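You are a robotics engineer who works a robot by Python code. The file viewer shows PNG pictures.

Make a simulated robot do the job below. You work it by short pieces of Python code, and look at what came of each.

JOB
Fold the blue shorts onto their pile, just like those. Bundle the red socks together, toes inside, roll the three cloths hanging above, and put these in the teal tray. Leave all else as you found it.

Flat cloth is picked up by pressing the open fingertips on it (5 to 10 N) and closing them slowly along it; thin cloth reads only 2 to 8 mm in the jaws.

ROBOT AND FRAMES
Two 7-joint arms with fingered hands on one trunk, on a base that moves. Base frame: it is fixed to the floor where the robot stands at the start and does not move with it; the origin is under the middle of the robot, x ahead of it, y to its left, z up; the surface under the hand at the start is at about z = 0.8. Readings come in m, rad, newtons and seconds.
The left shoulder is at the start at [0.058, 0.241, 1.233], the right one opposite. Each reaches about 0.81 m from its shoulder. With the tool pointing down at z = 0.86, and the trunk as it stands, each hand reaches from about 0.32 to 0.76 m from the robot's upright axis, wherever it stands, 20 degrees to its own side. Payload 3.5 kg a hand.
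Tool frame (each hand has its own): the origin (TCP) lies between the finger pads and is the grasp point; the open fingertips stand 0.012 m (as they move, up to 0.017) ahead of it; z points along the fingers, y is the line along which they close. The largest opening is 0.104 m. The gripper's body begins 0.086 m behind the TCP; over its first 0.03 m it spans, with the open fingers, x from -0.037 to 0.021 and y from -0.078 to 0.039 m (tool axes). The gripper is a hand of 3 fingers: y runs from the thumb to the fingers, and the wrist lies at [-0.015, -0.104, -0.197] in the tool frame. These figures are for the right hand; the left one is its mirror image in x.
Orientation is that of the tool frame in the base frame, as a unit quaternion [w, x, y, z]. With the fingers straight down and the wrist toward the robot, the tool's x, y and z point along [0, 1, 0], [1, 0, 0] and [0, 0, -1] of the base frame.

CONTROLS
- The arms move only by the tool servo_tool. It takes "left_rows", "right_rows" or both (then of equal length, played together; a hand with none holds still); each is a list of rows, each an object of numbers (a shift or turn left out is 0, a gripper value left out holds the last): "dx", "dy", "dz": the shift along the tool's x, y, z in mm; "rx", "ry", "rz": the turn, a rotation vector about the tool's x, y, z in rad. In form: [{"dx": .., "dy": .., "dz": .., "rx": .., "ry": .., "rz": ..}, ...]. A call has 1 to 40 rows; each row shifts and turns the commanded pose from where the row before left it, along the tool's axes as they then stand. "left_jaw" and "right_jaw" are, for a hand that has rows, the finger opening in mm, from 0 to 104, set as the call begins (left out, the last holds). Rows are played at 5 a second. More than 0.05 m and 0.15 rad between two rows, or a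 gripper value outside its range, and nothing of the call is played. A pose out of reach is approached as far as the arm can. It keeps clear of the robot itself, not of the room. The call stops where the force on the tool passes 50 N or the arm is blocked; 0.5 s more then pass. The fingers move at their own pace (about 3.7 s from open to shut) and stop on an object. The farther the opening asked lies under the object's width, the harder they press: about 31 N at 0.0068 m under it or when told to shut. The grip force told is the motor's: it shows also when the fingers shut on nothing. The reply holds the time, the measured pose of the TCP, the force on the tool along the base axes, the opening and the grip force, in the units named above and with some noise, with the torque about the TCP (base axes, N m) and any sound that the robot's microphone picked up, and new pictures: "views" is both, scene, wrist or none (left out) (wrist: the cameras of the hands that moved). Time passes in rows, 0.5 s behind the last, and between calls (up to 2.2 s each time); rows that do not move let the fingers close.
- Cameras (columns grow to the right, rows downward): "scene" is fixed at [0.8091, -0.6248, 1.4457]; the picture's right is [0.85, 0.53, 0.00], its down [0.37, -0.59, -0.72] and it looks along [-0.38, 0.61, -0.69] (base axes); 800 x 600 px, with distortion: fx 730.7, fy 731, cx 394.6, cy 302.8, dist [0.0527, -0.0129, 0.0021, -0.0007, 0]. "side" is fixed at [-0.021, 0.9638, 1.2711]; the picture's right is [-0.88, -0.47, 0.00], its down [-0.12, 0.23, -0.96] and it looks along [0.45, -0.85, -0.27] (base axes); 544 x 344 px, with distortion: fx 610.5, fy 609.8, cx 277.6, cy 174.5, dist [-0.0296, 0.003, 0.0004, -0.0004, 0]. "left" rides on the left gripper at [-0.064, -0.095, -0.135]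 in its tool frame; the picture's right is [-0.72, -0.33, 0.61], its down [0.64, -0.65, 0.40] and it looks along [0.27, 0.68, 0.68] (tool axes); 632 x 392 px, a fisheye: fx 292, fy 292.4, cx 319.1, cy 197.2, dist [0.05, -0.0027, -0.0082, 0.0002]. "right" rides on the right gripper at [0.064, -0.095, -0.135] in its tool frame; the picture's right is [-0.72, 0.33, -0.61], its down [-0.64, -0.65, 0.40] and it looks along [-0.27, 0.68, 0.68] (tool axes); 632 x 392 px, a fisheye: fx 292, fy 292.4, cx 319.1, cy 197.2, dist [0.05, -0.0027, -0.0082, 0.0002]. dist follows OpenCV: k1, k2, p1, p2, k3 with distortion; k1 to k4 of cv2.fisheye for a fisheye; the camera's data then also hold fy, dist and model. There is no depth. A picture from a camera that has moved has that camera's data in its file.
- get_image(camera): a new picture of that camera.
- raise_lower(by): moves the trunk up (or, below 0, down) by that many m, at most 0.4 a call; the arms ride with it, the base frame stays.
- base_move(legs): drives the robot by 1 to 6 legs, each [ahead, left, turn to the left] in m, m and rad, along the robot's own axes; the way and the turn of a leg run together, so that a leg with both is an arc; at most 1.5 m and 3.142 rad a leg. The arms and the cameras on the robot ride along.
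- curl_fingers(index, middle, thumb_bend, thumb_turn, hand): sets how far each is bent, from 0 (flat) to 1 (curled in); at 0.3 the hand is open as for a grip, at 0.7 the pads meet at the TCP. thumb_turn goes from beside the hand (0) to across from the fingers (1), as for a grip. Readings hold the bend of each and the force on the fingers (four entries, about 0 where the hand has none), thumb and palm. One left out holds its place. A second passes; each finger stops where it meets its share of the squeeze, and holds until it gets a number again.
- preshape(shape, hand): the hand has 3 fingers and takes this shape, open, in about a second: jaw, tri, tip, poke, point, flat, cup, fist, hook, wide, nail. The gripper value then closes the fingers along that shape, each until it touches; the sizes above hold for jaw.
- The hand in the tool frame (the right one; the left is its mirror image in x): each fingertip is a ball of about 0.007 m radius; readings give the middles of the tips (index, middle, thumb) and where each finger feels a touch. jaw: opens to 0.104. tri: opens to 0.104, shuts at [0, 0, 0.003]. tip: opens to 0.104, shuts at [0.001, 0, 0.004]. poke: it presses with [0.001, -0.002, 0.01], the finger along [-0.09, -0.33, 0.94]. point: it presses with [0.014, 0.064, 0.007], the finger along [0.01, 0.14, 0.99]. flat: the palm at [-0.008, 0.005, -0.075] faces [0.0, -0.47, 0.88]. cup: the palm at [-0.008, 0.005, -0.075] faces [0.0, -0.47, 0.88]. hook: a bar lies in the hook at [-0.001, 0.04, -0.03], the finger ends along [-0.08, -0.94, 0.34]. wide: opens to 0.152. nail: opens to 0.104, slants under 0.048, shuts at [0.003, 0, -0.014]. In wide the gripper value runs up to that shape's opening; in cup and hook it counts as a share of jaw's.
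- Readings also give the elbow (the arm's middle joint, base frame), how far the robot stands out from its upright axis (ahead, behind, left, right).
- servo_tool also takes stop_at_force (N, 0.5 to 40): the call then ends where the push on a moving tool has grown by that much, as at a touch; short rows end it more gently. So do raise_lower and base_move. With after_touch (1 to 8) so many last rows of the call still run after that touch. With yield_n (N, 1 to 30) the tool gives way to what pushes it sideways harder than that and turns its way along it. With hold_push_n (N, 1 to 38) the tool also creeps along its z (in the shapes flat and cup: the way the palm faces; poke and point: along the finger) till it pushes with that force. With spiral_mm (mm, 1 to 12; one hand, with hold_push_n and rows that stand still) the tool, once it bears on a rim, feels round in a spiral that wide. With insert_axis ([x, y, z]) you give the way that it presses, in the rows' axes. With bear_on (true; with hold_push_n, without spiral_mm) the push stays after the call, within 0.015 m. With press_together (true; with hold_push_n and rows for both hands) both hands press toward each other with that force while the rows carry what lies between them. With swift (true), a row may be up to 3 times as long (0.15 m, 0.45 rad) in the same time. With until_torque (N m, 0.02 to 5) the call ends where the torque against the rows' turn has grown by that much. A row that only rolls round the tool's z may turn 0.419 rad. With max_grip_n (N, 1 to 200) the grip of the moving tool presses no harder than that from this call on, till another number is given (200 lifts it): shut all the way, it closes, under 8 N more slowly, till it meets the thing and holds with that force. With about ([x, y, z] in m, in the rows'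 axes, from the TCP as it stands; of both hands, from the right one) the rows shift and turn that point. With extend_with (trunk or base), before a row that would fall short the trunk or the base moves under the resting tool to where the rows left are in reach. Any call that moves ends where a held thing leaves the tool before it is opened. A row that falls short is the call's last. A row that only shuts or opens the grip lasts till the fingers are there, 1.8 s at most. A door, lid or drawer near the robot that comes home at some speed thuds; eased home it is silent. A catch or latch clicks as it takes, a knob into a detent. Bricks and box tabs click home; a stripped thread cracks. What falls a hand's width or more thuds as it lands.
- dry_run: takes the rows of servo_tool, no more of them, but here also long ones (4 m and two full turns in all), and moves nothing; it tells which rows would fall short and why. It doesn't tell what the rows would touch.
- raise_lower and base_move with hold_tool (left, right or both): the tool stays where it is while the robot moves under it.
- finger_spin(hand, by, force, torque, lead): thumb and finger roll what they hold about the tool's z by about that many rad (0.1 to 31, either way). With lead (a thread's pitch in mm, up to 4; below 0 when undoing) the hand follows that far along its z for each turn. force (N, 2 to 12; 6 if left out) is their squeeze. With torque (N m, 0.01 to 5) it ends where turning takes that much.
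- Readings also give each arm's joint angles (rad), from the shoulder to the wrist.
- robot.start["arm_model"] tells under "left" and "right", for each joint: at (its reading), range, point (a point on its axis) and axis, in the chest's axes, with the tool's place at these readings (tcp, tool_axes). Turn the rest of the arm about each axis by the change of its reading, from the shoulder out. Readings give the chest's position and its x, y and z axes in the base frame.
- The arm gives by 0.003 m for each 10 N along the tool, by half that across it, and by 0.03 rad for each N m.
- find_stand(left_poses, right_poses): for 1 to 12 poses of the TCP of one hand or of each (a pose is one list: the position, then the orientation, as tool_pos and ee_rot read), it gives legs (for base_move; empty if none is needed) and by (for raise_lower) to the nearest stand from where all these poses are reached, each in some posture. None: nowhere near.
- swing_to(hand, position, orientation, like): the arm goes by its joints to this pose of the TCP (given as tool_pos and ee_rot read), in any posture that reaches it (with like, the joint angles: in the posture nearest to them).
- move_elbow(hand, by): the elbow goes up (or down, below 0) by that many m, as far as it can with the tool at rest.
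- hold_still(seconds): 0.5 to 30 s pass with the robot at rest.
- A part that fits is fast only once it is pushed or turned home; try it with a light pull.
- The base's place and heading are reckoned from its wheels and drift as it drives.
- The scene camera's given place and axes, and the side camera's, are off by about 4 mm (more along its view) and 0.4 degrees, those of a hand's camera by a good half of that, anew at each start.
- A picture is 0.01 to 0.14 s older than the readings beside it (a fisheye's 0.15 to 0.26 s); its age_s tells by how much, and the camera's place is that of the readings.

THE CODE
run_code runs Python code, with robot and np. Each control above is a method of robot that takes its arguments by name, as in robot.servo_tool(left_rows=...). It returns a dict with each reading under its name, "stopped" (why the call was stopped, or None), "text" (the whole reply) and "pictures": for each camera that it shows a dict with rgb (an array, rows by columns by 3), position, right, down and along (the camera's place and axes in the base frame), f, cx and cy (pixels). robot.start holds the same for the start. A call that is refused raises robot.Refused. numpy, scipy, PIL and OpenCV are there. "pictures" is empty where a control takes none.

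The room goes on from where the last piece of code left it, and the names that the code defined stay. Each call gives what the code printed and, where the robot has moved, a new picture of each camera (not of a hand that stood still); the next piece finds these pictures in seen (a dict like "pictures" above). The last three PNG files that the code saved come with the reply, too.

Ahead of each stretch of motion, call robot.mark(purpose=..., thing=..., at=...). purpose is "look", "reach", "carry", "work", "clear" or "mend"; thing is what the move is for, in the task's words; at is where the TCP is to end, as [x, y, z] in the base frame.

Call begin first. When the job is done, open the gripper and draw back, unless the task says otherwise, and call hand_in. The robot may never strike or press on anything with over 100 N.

Request:
begin()

```text
The code runs in /workdir/runs/start0.
time_s: 0.0
left_tool_pos: [0.3795, 0.1536, 0.9662]
left_ee_rot: [0.0, 0.708, 0.706, 0.0]
left_ft_force: [0.0, 0.0, 0.0]
left_moment: [0.0, 0.0, 0.0]
left_finger_gap: 0.1036
left_finger_force: 0.0
left_shape: jaw
left_bend: [0.3, 0.3, 0.3, 0.97]
left_finger forces: [0.0, 0.0, 0.0, 0.0, 0.1, 0.0]
left_fingertips: [[-0.0066, 0.0581, 0.0031], [0.0105, 0.0592, 0.0039], [0.0, -0.0599, 0.0019]]
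left_joint angles: [0.248, 0.044, -0.354, 2.498, -0.143, -2.004, 0.272]
left_elbow: [0.127, 0.244, 0.938]
right_tool_pos: [0.4011, -0.2497, 1.0083]
right_ee_rot: [-0.001, 0.707, 0.707, -0.001]
right_ft_force: [0.0, 0.0, 0.0]
right_moment: [0.0, 0.0, 0.0]
right_finger_gap: 0.1036
right_finger_force: 0.1
right_shape: jaw
right_bend: [0.3, 0.3, 0.3, 0.97]
right_finger forces: [0.0, 0.0, 0.0, 0.2, 0.1, 0.1]
right_fingertips: [[0.0058, 0.0573, 0.0037], [-0.0112, 0.0586, 0.0035], [-0.0005, -0.0592, 0.0019]]
right_joint angles: [0.443, 0.651, -0.202, 2.487, 0.571, -1.93, 0.665]
right_elbow: [0.165, -0.419, 1.013]
trunk travel left (down, up): [-0.329, 0.425]
robot x, y, heading: [-0.0007, 0.0021, -0.002]
stands out: [0.48, 0.24, 0.31, 0.49]
chest position: [0.0379, 0.0, 1.235]
chest axes: [[0.9944, 0.0, -0.1053], [0.0, 1.0, 0.0], [0.1053, 0.0, 0.9944]]
at 0 s; pictures: scene, right, left, side
```

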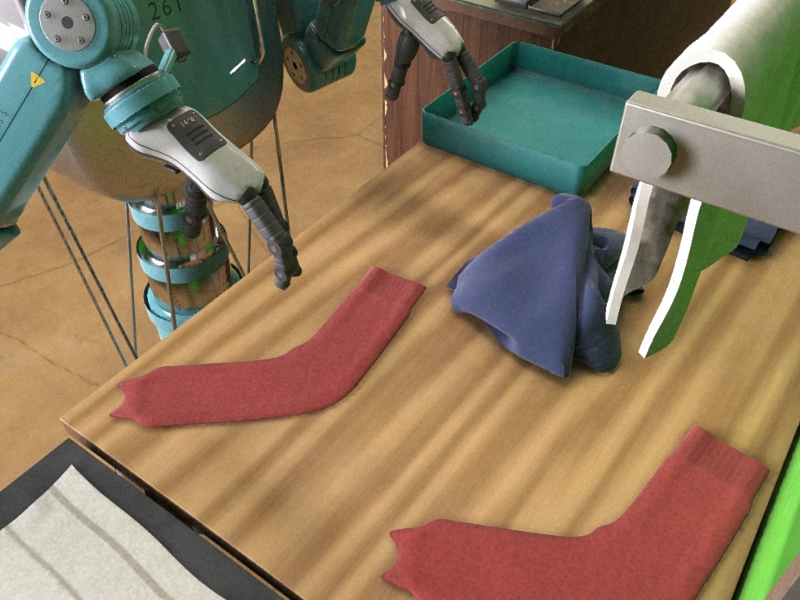

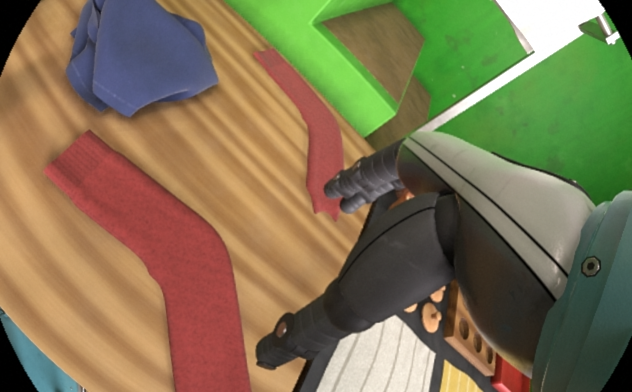

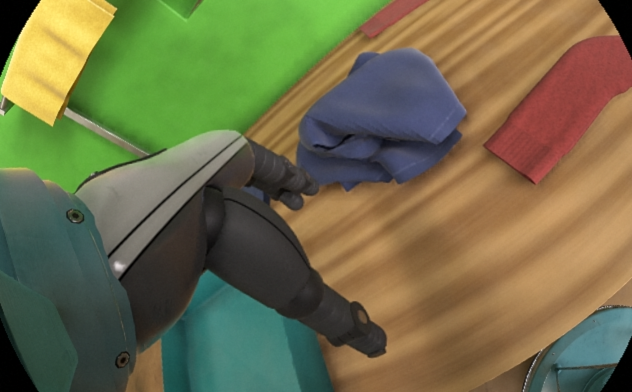

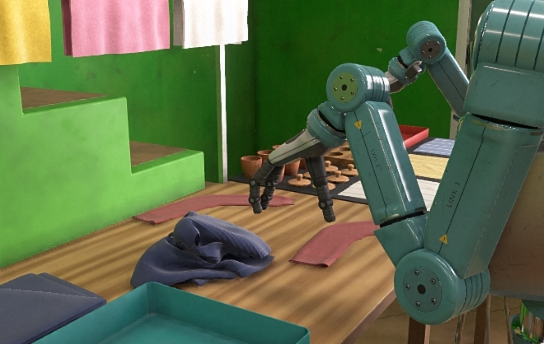

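```python
import numpy as np, cv2, os, time
from PIL import Image
print(os.getcwd())
print(robot.start.keys())
for k,v in robot.start['pictures'].items():
    print(k,{kk:(vv if kk!='rgb' else vv.shape) for kk,vv in v.items()})
print(robot.start['arm_model'])
print(robot.start['text'])
print([m for m in dir(robot) if not m.startswith('_')])
P0=robot.start['pictures']
def save(name,rgb,scale=2,crop=None):
    im=Image.fromarray(np.asarray(rgb).astype(np.uint8))
    if crop: im=im.crop(crop)
    im=im.resize((int(im.width*scale),int(im.height*scale)),Image.LANCZOS)
    im.save(name)
save('side0.png',P0['side']['rgb'],3)
save('scene0.png',P0['scene']['rgb'],2)
save('left0.png',P0['left']['rgb'],2.5)
```

```text
/workdir/runs/start0
dict_keys(['stopped', 'text', 'time_s', 'left_tool_pos', 'left_ee_rot', 'left_ft_force', 'left_moment', 'left_finger_gap', 'left_finger_force', 'left_shape', 'left_bend', 'left_finger forces', 'left_fingertips', 'left_joint angles', 'left_elbow', 'right_tool_pos', 'right_ee_rot', 'right_ft_force', 'right_moment', 'right_finger_gap', 'right_finger_force', 'right_shape', 'right_bend', 'right_finger forces', 'right_fingertips', 'right_joint angles', 'right_elbow', 'trunk travel left (down, up)', 'robot x, y, heading', 'stands out', 'chest position', 'chest axes', 'pictures', 'arm_model'])
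scene {'position': array([ 0.8091, -0.6248,  1.4457]), 'right': array([0.8473, 0.5311, 0.    ]), 'down': array([ 0.3679, -0.5869, -0.7212]), 'along': array([-0.3831,  0.6111, -0.6927]), 'f': 730.7, 'cx': 394.6, 'cy': 302.8, 'fy': 731.0, 'dist': array([ 0.0527, -0.0129,  0.0021, -0.0007,  0.    ]), 'model': 'radial', 'age_s': 0.038, 'rgb': (600, 800, 3)}
right {'position': array([ 0.3068, -0.1851,  1.143 ]), 'right': array([ 0.3272, -0.7193,  0.6127]), 'down': array([-0.6543, -0.6404, -0.4023]), 'along': array([ 0.6818, -0.2693, -0.6802]), 'f': 292.0, 'cx': 319.1, 'cy': 197.2, 'fy': 292.4, 'dist': array([ 0.05  , -0.0027, -0.0082,  0.0002]), 'model': 'fisheye', 'age_s': 0.177, 'rgb': (392, 632, 3)}
left {'position': array([0.2858, 0.0899, 1.1017]), 'right': array([-0.328 , -0.7191, -0.6126]), 'down': array([-0.6519,  0.6417, -0.4041]), 'along': array([ 0.6837,  0.2667, -0.6793]), 'f': 292.0, 'cx': 319.1, 'cy': 197.2, 'fy': 292.4, 'dist': array([ 0.05  , -0.0027, -0.0082,  0.0002]), 'model': 'fisheye', 'age_s': 0.223, 'rgb': (392, 632, 3)}
side {'position': array([-0.021 ,  0.9638,  1.2711]), 'right': array([-0.8839, -0.4676,  0.    ]), 'down': array([-0.124 ,  0.2344, -0.9642]), 'along': array([ 0.4508, -0.8523, -0.2652]), 'f': 610.5, 'cx': 277.6, 'cy': 174.5, 'fy': 609.8, 'dist': array([-0.0296,  0.003 ,  0.0004, -0.0004,  0.    ]), 'model': 'radial', 'age_s': 0.026, 'rgb': (344, 544, 3)}
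{'left': {'at': [0.24749, 0.04433, -0.35448, 2.49774, -0.14399, -2.00329, 0.27157], 'range': [[-1.15192, 2.96706], [-0.40143, 2.56563], [-2.56563, 2.56563], [0.03491, 2.51327], [-2.86234, 2.86234], [-2.00713, 2.00713], [-3.00197, 3.00197]], 'point': [[0.02, 0.1735, 0.0], [0.02, 0.2405, 0.0], [0.0421, 0.2445, -0.0876], [0.12, 0.2439, -0.286], [0.1766, 0.215, -0.2172], [0.2434, 0.1689, -0.0462], [0.2809, 0.1689, -0.0864]], 'axis': [[0.0, -1.0, 0.0], [0.9695, 0.0, 0.2449], [-0.2447, -0.0444, 0.9686], [-0.3263, -0.9369, -0.1254], [-0.3524, 0.2436, -0.9036], [-0.1971, -0.9632, -0.1828], [-0.6829, 0.0011, 0.7305]], 'slides': [False, False, False, False, False, False, False], 'tcp': [0.368, 0.1536, -0.2313], 'tool_axes': [[0.0012, 1.0, -0.0004], [0.9944, -0.0011, 0.1057], [0.1057, -0.0005, -0.9944]]}, 'right': {'at': [0.44401, 0.65048, -0.20176, 2.48692, 0.5702, -1.93033, 0.66462], 'range': [[-1.15192, 2.96706], [-0.40143, 2.56563], [-2.56563, 2.56563], [0.03491, 2.51327], [-2.86234, 2.86234], [-2.00713, 2.00713], [-3.00197, 3.00197]], 'point': [[0.02, -0.1735, 0.0], [0.02, -0.2405, 0.0], [0.0509, -0.2953, -0.065], [0.15, -0.4186, -0.2078], [0.204, -0.3741, -0.1456], [0.2607, -0.2648, -0.0018], [0.2981, -0.2648, -0.042]], 'axis': [[0.0, -1.0, 0.0], [-0.903, 0.0, -0.4296], [0.3418, -0.6056, -0.7186], [-0.0739, -0.7797, 0.6218], [0.2992, 0.5775, 0.7596], [0.4514, -0.787, 0.4205], [0.6816, 0.0, -0.7317]], 'slides': [False, False, False, False, False, False, False], 'tcp': [0.385, -0.2497, -0.1871], 'tool_axes': [[-0.0001, 1.0, -0.0001], [0.9946, 0.0001, 0.104], [0.104, -0.0001, -0.9946]]}}
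time_s: 0.0
left_tool_pos: [0.3795, 0.1536, 0.9662]
left_ee_rot: [0.0, 0.708, 0.706, 0.0]
left_ft_force: [0.0, 0.0, 0.0]
left_moment: [0.0, 0.0, 0.0]
left_finger_gap: 0.1036
left_finger_force: 0.0
left_shape: jaw
left_bend: [0.3, 0.3, 0.3, 0.97]
left_finger forces: [0.0, 0.0, 0.0, 0.0, 0.1, 0.0]
left_fingertips: [[-0.0066, 0.0581, 0.0031], [0.0105, 0.0592, 0.0039], [0.0, -0.0599, 0.0019]]
left_joint angles: [0.248, 0.044, -0.354, 2.498, -0.143, -2.004, 0.272]
left_elbow: [0.127, 0.244, 0.938]
right_tool_pos: [0.4011, -0.2497, 1.0083]
right_ee_rot: [-0.001, 0.707, 0.707, -0.001]
right_ft_force: [0.0, 0.0, 0.0]
right_moment: [0.0, 0.0, 0.0]
right_finger_gap: 0.1036
right_finger_force: 0.1
right_shape: jaw
right_bend: [0.3, 0.3, 0.3, 0.97]
right_finger forces: [0.0, 0.0, 0.0, 0.2, 0.1, 0.1]
right_fingertips: [[0.0058, 0.0573, 0.0037], [-0.0112, 0.0586, 0.0035], [-0.0005, -0.0592, 0.0019]]
right_joint angles: [0.443, 0.651, -0.202, 2.487, 0.571, -1.93, 0.665]
right_elbow: [0.165, -0.419, 1.013]
trunk travel left (down, up): [-0.329, 0.425]
robot x, y, heading: [-0.0007, 0.0021, -0.002]
stands out: [0.48, 0.24, 0.31, 0.49]
chest position: [0.0379, 0.0, 1.235]
chest axes: [[0.9944, 0.0, -0.1053], [0.0, 1.0, 0.0], [0.1053, 0.0, 0.9944]]
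['Refused', 'start']
at 0 s; pictures: side0.png, scene0.png, left0.png
```

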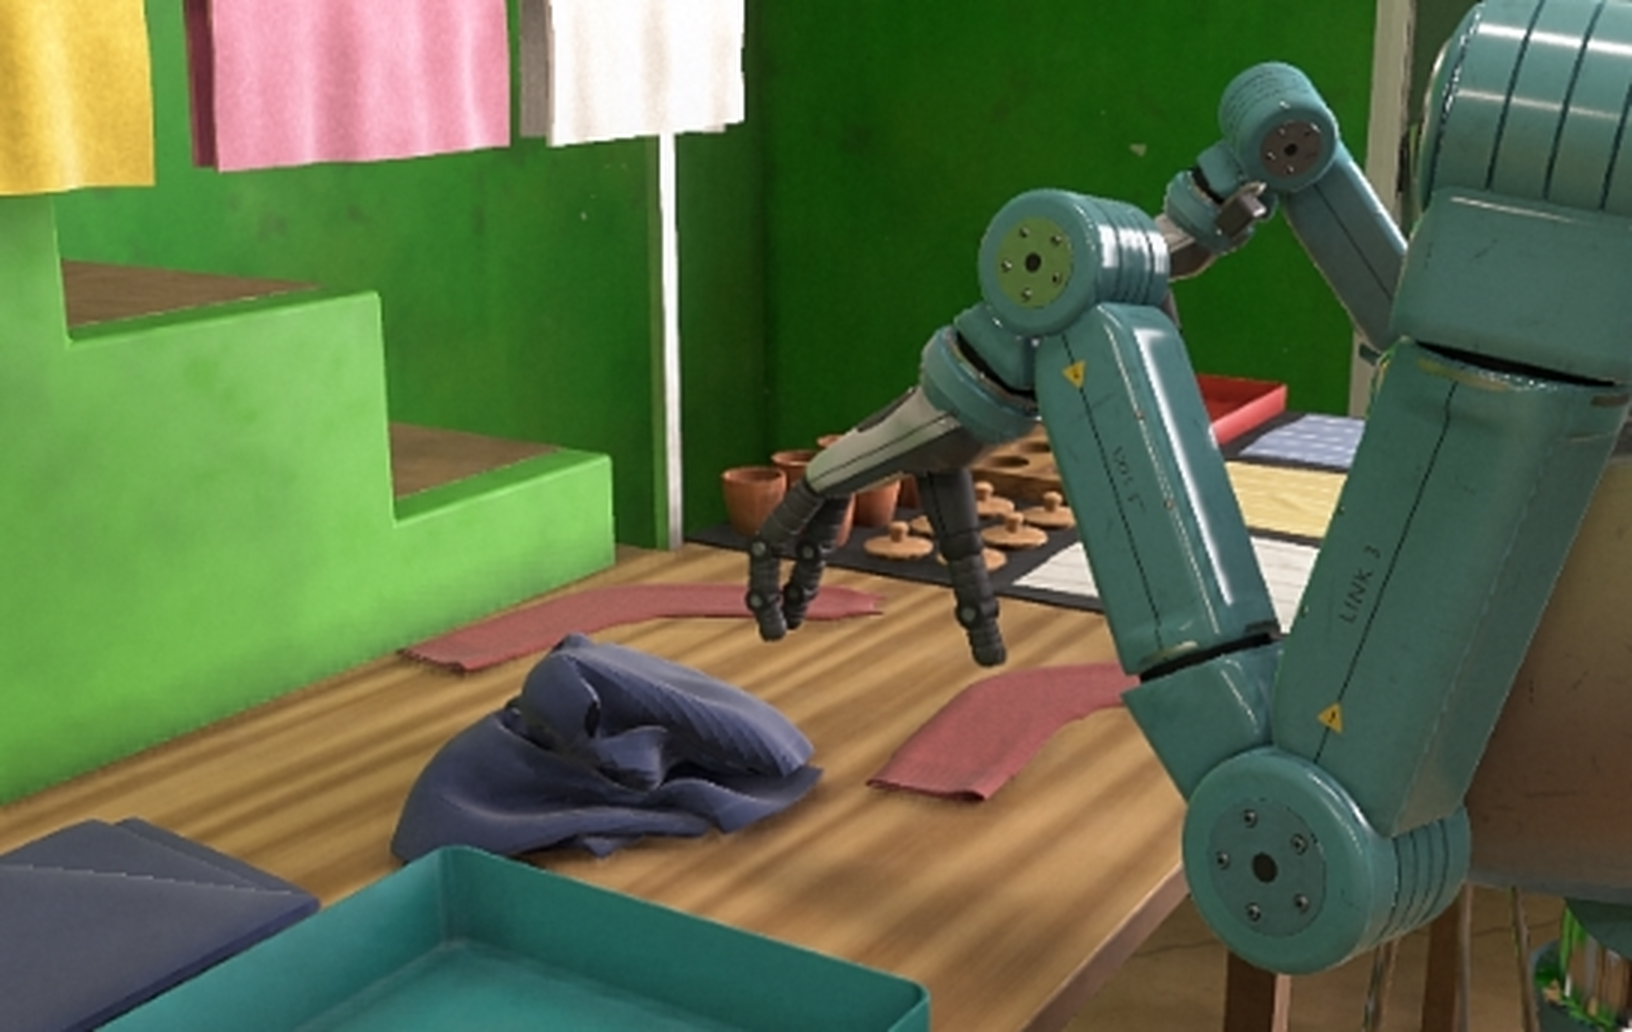

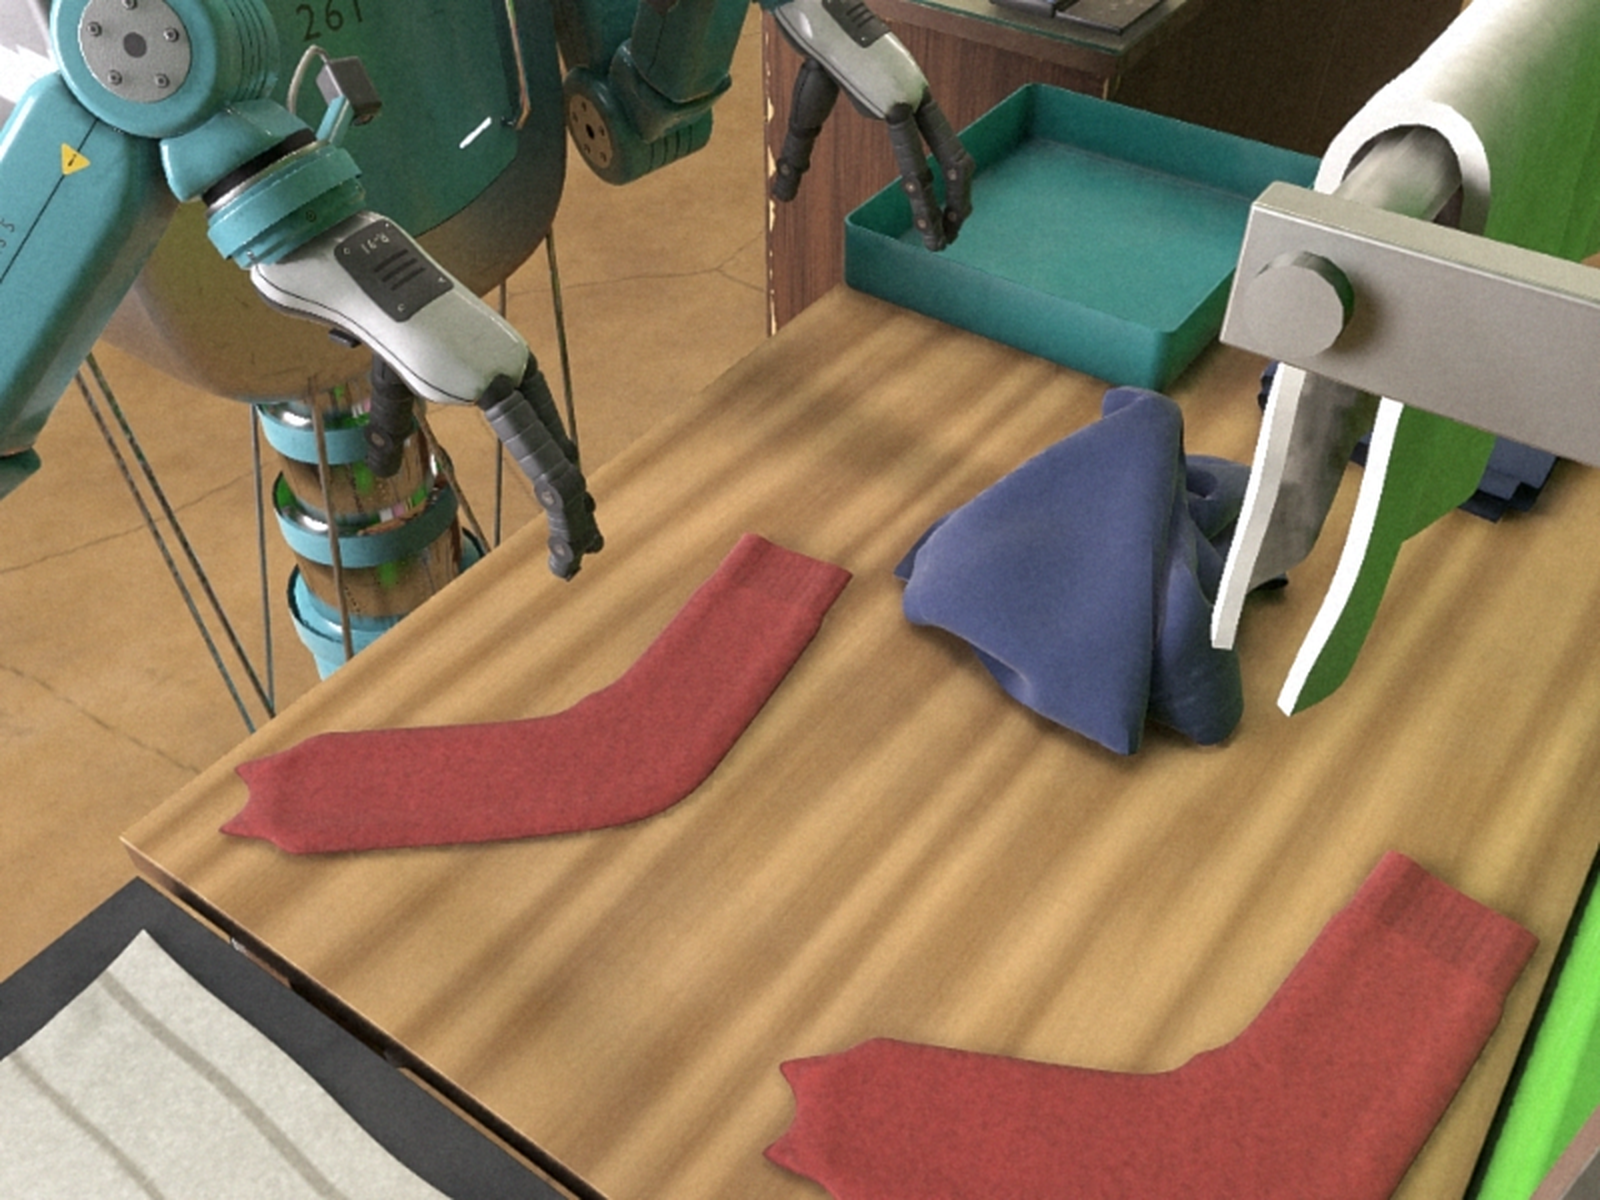

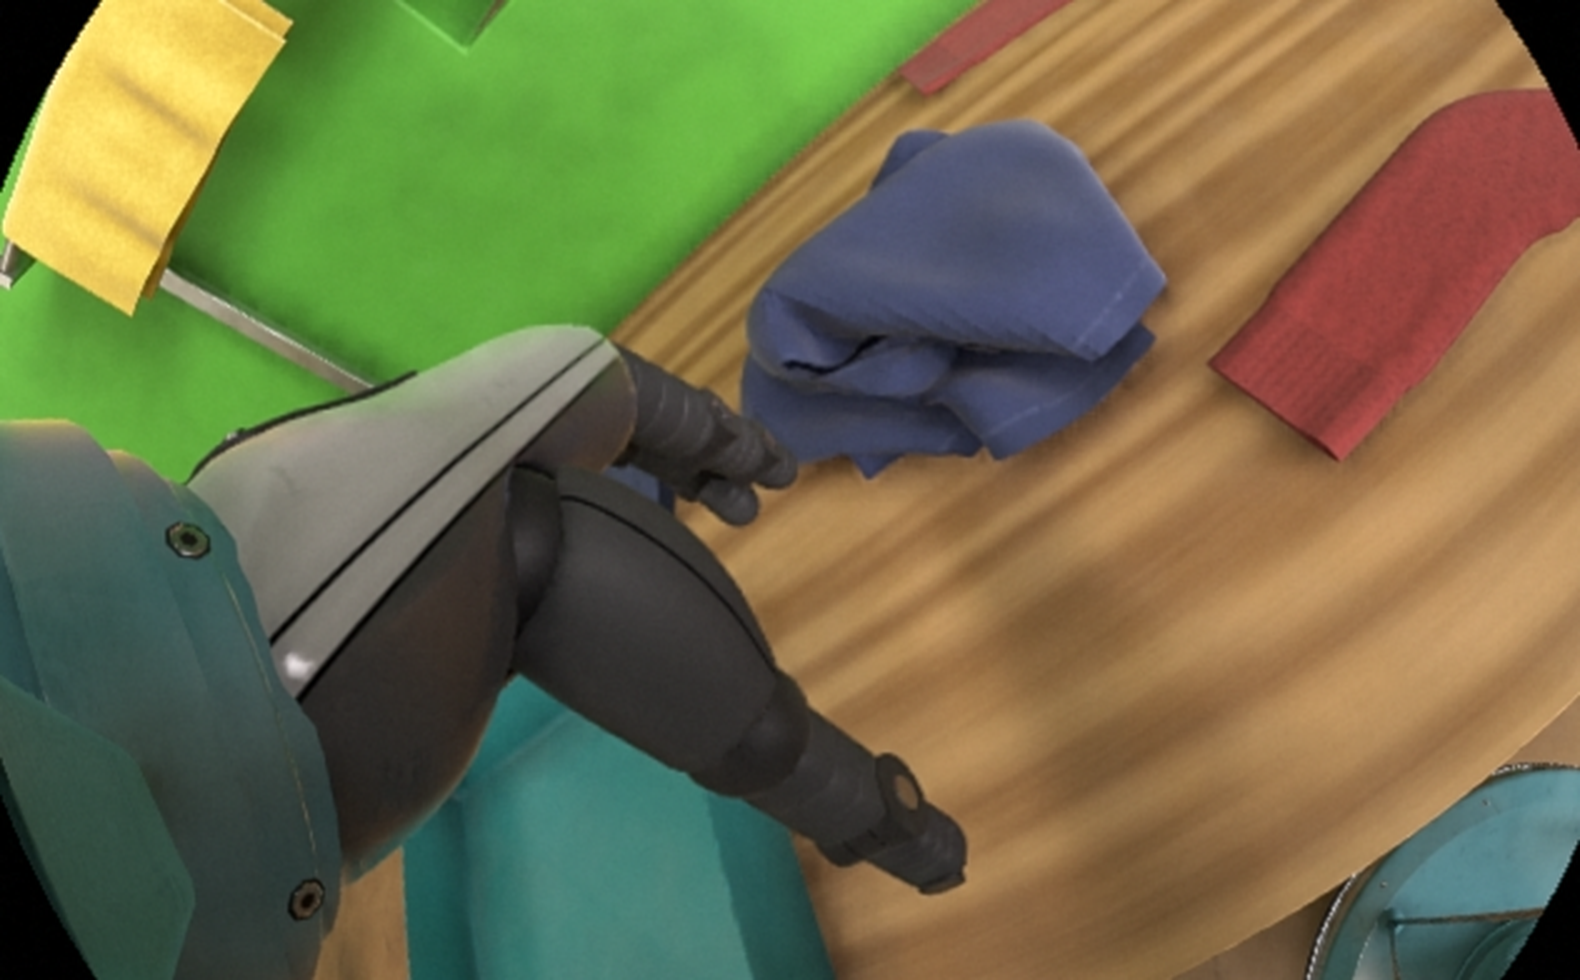

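```python
from scipy.spatial.transform import Rotation as Rot, Slerp
from PIL import ImageDraw
def camR(c): return np.stack([np.array(c['right']),np.array(c['down']),np.array(c['along'])])
def proj(c,P):
    P=np.asarray(P,float); sh=P.shape[:-1]; P=P.reshape(-1,3)
    X=(P-np.array(c['position']))@camR(c).T
    d=np.array(c['dist'])
    if c['model']=='fisheye':
        r=np.hypot(X[:,0],X[:,1])+1e-12; th=np.arctan2(r,X[:,2])
        td=th*(1+d[0]*th**2+d[1]*th**4+d[2]*th**6+d[3]*th**8)
        x=X[:,0]/r*td; y=X[:,1]/r*td
        bad=th>1.35
    else:
        z=np.maximum(X[:,2],1e-6)
        a=X[:,0]/z;b=X[:,1]/z;r2=a*a+b*b
        k=1+d[0]*r2+d[1]*r2**2+d[4]*r2**3
        x=a*k+2*d[2]*a*b+d[3]*(r2+2*a*a); y=b*k+d[2]*(r2+2*b*b)+2*d[3]*a*b
        bad=(X[:,2]<=0)|(r2>1.2)
    uv=np.stack([c['f']*x+c['cx'],c['fy']*y+c['cy']],-1); uv[bad]=-1e4
    return uv.reshape(sh+(2,))
def ray(c,u,v):
    K=np.array([[c['f'],0,c['cx']],[0,c['fy'],c['cy']],[0,0,1.]])
    d=np.array(c['dist'],float)
    if c['model']=='fisheye':
        x=(u-c['cx'])/c['f'];y=(v-c['cy'])/c['fy'];td=np.hypot(x,y)+1e-12;th=td
        for _ in range(30):
            th=td/(1+d[0]*th**2+d[1]*th**4+d[2]*th**6+d[3]*th**8)
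        X=np.array([np.sin(th)*x/td,np.sin(th)*y/td,np.cos(th)])
    else:
        p=cv2.undistortPoints(np.array([[[u,v]]],float),K,d)[0,0]; X=np.array([p[0],p[1],1.])
    w=camR(c).T@X
    return np.array(c['position'],float),w/np.linalg.norm(w)
def onz(c,u,v,z=0.8):
    o,w=ray(c,u,v); return o+w*(z-o[2])/w[2]
def onx(c,u,v,x):
    o,w=ray(c,u,v); return o+w*(x-o[0])/w[0]
def ony(c,u,v,y):
    o,w=ray(c,u,v); return o+w*(y-o[1])/w[1]
def tri(*obs):
    A=np.zeros((3,3));b=np.zeros(3);rs=[]
    for c,u,v in obs:
        o,w=ray(c,u,v);M=np.eye(3)-np.outer(w,w);A+=M;b+=M@o;rs.append((o,M))
    p=np.linalg.solve(A,b)
    return p.round(4),[round(float(np.linalg.norm(M@(p-o))),4) for o,M in rs]
def ortho(c,name=None,z=0.8,xr=(0.25,0.95),yr=(-0.6,0.7),res=0.001,grid=0.05):
    # up = +x, left = +y
    xs=np.arange(xr[1],xr[0],-res);ys=np.arange(yr[1],yr[0],-res)
    Y,X=np.meshgrid(ys,xs);P=np.stack([X,Y,np.full_like(X,z)],-1)
    uv=proj(c,P).astype(np.float32)
    im=cv2.remap(np.ascontiguousarray(np.asarray(c['rgb']).astype(np.uint8)),uv[...,0],uv[...,1],cv2.INTER_CUBIC)
    raw=im.copy()
    if grid:
        ov=im.copy()
        for x in np.arange(np.ceil(xr[0]/grid-1e-6)*grid,xr[1]+1e-6,grid):
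            r=int(round((xr[1]-x)/res));cv2.line(ov,(0,r),(im.shape[1],r),(255,255,255),1)
        for y in np.arange(np.ceil(yr[0]/grid-1e-6)*grid,yr[1]+1e-6,grid):
            q=int(round((yr[1]-y)/res));cv2.line(ov,(q,0),(q,im.shape[0]),(255,255,255),1)
        im=cv2.addWeighted(ov,0.3,im,0.7,0)
        for x in np.arange(np.ceil(xr[0]/grid-1e-6)*grid,xr[1]+1e-6,grid):
            r=int(round((xr[1]-x)/res));cv2.putText(im,'%.2f'%x,(2,r-2),0,0.4,(255,255,0),1,cv2.LINE_AA)
        for y in np.arange(np.ceil(yr[0]/grid-1e-6)*grid,yr[1]+1e-6,grid):
            q=int(round((yr[1]-y)/res));cv2.putText(im,'%.2f'%y,(q-14,12),0,0.4,(255,255,0),1,cv2.LINE_AA)
    if name: Image.fromarray(im).save(name)
    return im if grid else raw
np.set_printoptions(precision=4,suppress=True,linewidth=160)
sc,sd,lf,rt=P0['scene'],P0['side'],P0['left'],P0['right']
print('cuff corner A',tri((sc,376,266.5),(sd,983/3,799/3),(lf,1340/2.5,460/2.5),(rt,45,171)))
print('cuff corner B',tri((sc,426,287),(sd,867/3,783/3),(lf,1210/2.5,365/2.5),(rt,90,130)))
print('far cuff',tri((sc,697,425),(sd,470/3,671/3),(lf,930/2.5,96/2.5),(rt,252,55)))
print('far cuff2',tri((sc,769,470),(sd,400/3,652/3),(lf,900/2.5,72/2.5),(rt,272,47)))
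print('tray corner',tri((sc,583,167),(sd,455/3,846/3)),tri((sc,423,110),(sd,925/3,992/3)))
ortho(sc,'o1.png');ortho(sd,'o2.png');ortho(lf,'o3.png')
```

```text
cuff corner A (array([ 0.3911, -0.0104,  0.8024]), [0.0033, 0.0025, 0.0015, 0.0024])
cuff corner B (array([ 0.469 , -0.0052,  0.7998]), [0.0023, 0.002, 0.0017, 0.0021])
far cuff (array([ 0.8254, -0.0488,  0.8031]), [0.0043, 0.0036, 0.0014, 0.0011])
far cuff2 (array([ 0.9024, -0.0594,  0.8012]), [0.0032, 0.0034, 0.0023, 0.0055])
tray corner (array([0.5627, 0.281 , 0.8548]), [0.0008, 0.0008]) (array([0.2834, 0.3001, 0.8542]), [0.0002, 0.0002])
at 0 s; pictures: o1.png, o2.png, o3.png
```

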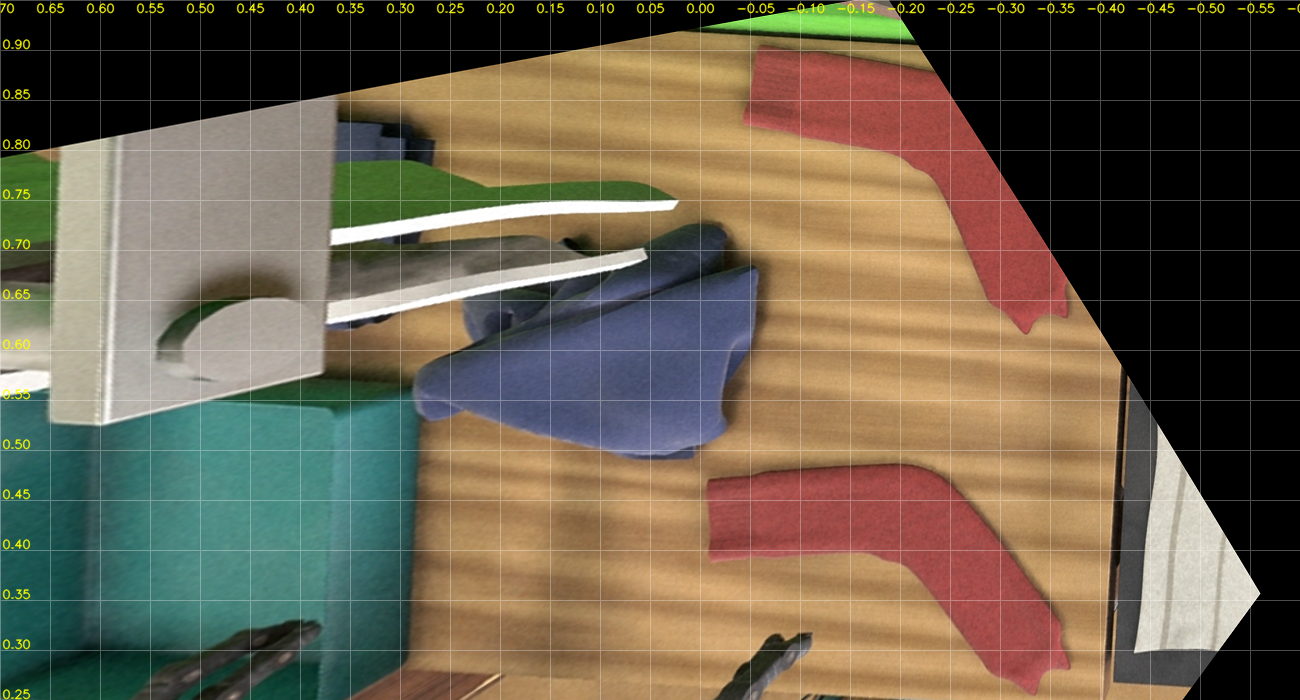

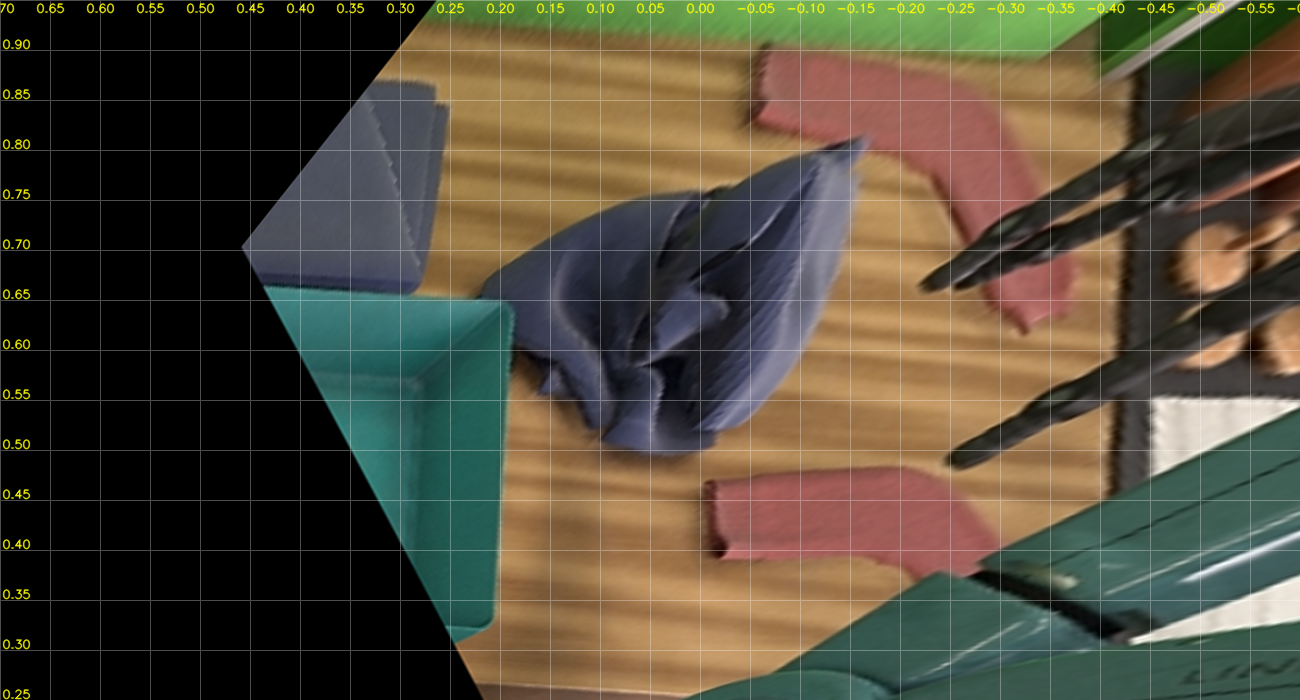

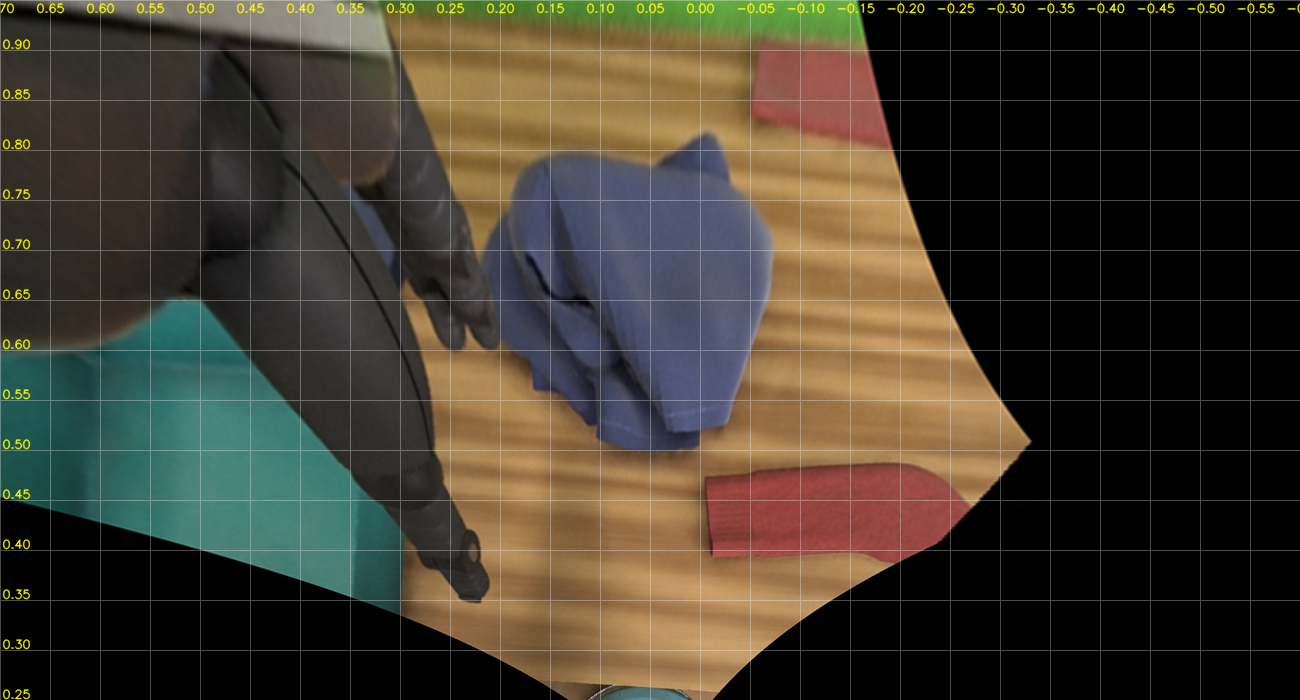

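```python
print('white front bottom right',tri((sc,1220/2,647/2),(sd,745/3,122/3)))
print('white back bottom right',tri((sc,1287/2,710/2),(sd,725/3,131/3)))
print('yellow front bottom right',tri((lf,292/2.5,22/2.5),(sd,154/3,185/3)),tri((lf,282/2.5,42/2.5),(sd,154/3,185/3)))
for x in (0.72,0.74,0.76,0.78):
    print(x,'rail end',onx(sc,1305/2,305/2,x),'yellow corners',[onx(lf,u/2.5,v/2.5,x) for u,v in [(292,22),(132,315),(5,235)]])
    print('   side',[onx(sd,u/3,v/3,x) for u,v in [(154,185),(218,170),(508,146),(552,145),(745,122)]])
def grab(n,N=6):
    ps=[robot.get_image(camera=n) for _ in range(N)]
    ps=[p['pictures'][n] if 'pictures' in p else p for p in ps]
    c=dict(ps[-1]); c['rgb']=np.clip(np.mean([p['rgb'].astype(float) for p in ps],0)+0.5,0,255).astype(np.uint8); return c
r=robot.get_image(camera='side'); print(r.keys())
sd=grab('side');sc=grab('scene');lf=grab('left');rt=grab('right')
save('a.png',sd['rgb'],6,(0,200,290,344))
save('b.png',sc['rgb'],5,(430,150,800,390))
save('c.png',rt['rgb'],2.5)
```

```text
white front bottom right (array([ 0.7631, -0.3596,  1.1919]), [0.0024, 0.0024])
white back bottom right (array([ 0.7832, -0.3623,  1.1838]), [0.0016, 0.0016])
yellow front bottom right (array([0.808 , 0.2177, 1.1852]), [0.0028, 0.0028]) (array([0.7969, 0.2285, 1.1839]), [0.0002, 0.0002])
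0.72 rail end [ 0.72   -0.118   1.1445] yellow corners [array([0.72  , 0.1957, 1.1734]), array([0.72  , 0.4048, 1.1745]), array([0.72  , 0.4024, 1.2813])]
   side [array([0.72  , 0.2978, 1.1919]), array([0.72  , 0.2541, 1.1963]), array([0.72  , 0.0074, 1.1942]), array([ 0.72  , -0.0396,  1.1921]), array([ 0.72  , -0.291 ,  1.1953])]
0.74 rail end [ 0.74   -0.2317  1.2121] yellow corners [array([0.74  , 0.2006, 1.1767]), array([0.74  , 0.4193, 1.1779]), array([0.74  , 0.4168, 1.2895])]
   side [array([0.74  , 0.2798, 1.1897]), array([0.74  , 0.2349, 1.1943]), array([ 0.74  , -0.0184,  1.1921]), array([ 0.74  , -0.0667,  1.19  ]), array([ 0.74  , -0.3249,  1.1933])]
0.76 rail end [ 0.76   -0.3455  1.2797] yellow corners [array([0.76  , 0.2055, 1.18  ]), array([0.76  , 0.4338, 1.1812]), array([0.76  , 0.4312, 1.2978])]
   side [array([0.76  , 0.2618, 1.1876]), array([0.76  , 0.2158, 1.1923]), array([ 0.76  , -0.0442,  1.19  ]), array([ 0.76  , -0.0937,  1.1878]), array([ 0.76  , -0.3587,  1.1912])]
0.78 rail end [ 0.78   -0.4593  1.3473] yellow corners [array([0.78  , 0.2103, 1.1833]), array([0.78  , 0.4483, 1.1846]), array([0.78  , 0.4456, 1.3061])]
   side [array([0.78  , 0.2438, 1.1855]), array([0.78  , 0.1966, 1.1902]), array([ 0.78  , -0.0701,  1.1879]), array([ 0.78  , -0.1208,  1.1857]), array([ 0.78  , -0.3926,  1.1892])]
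dict_keys(['stopped', 'text', 'taken', 'pictures'])
at 0 s; pictures: a.png, b.png, c.png
```

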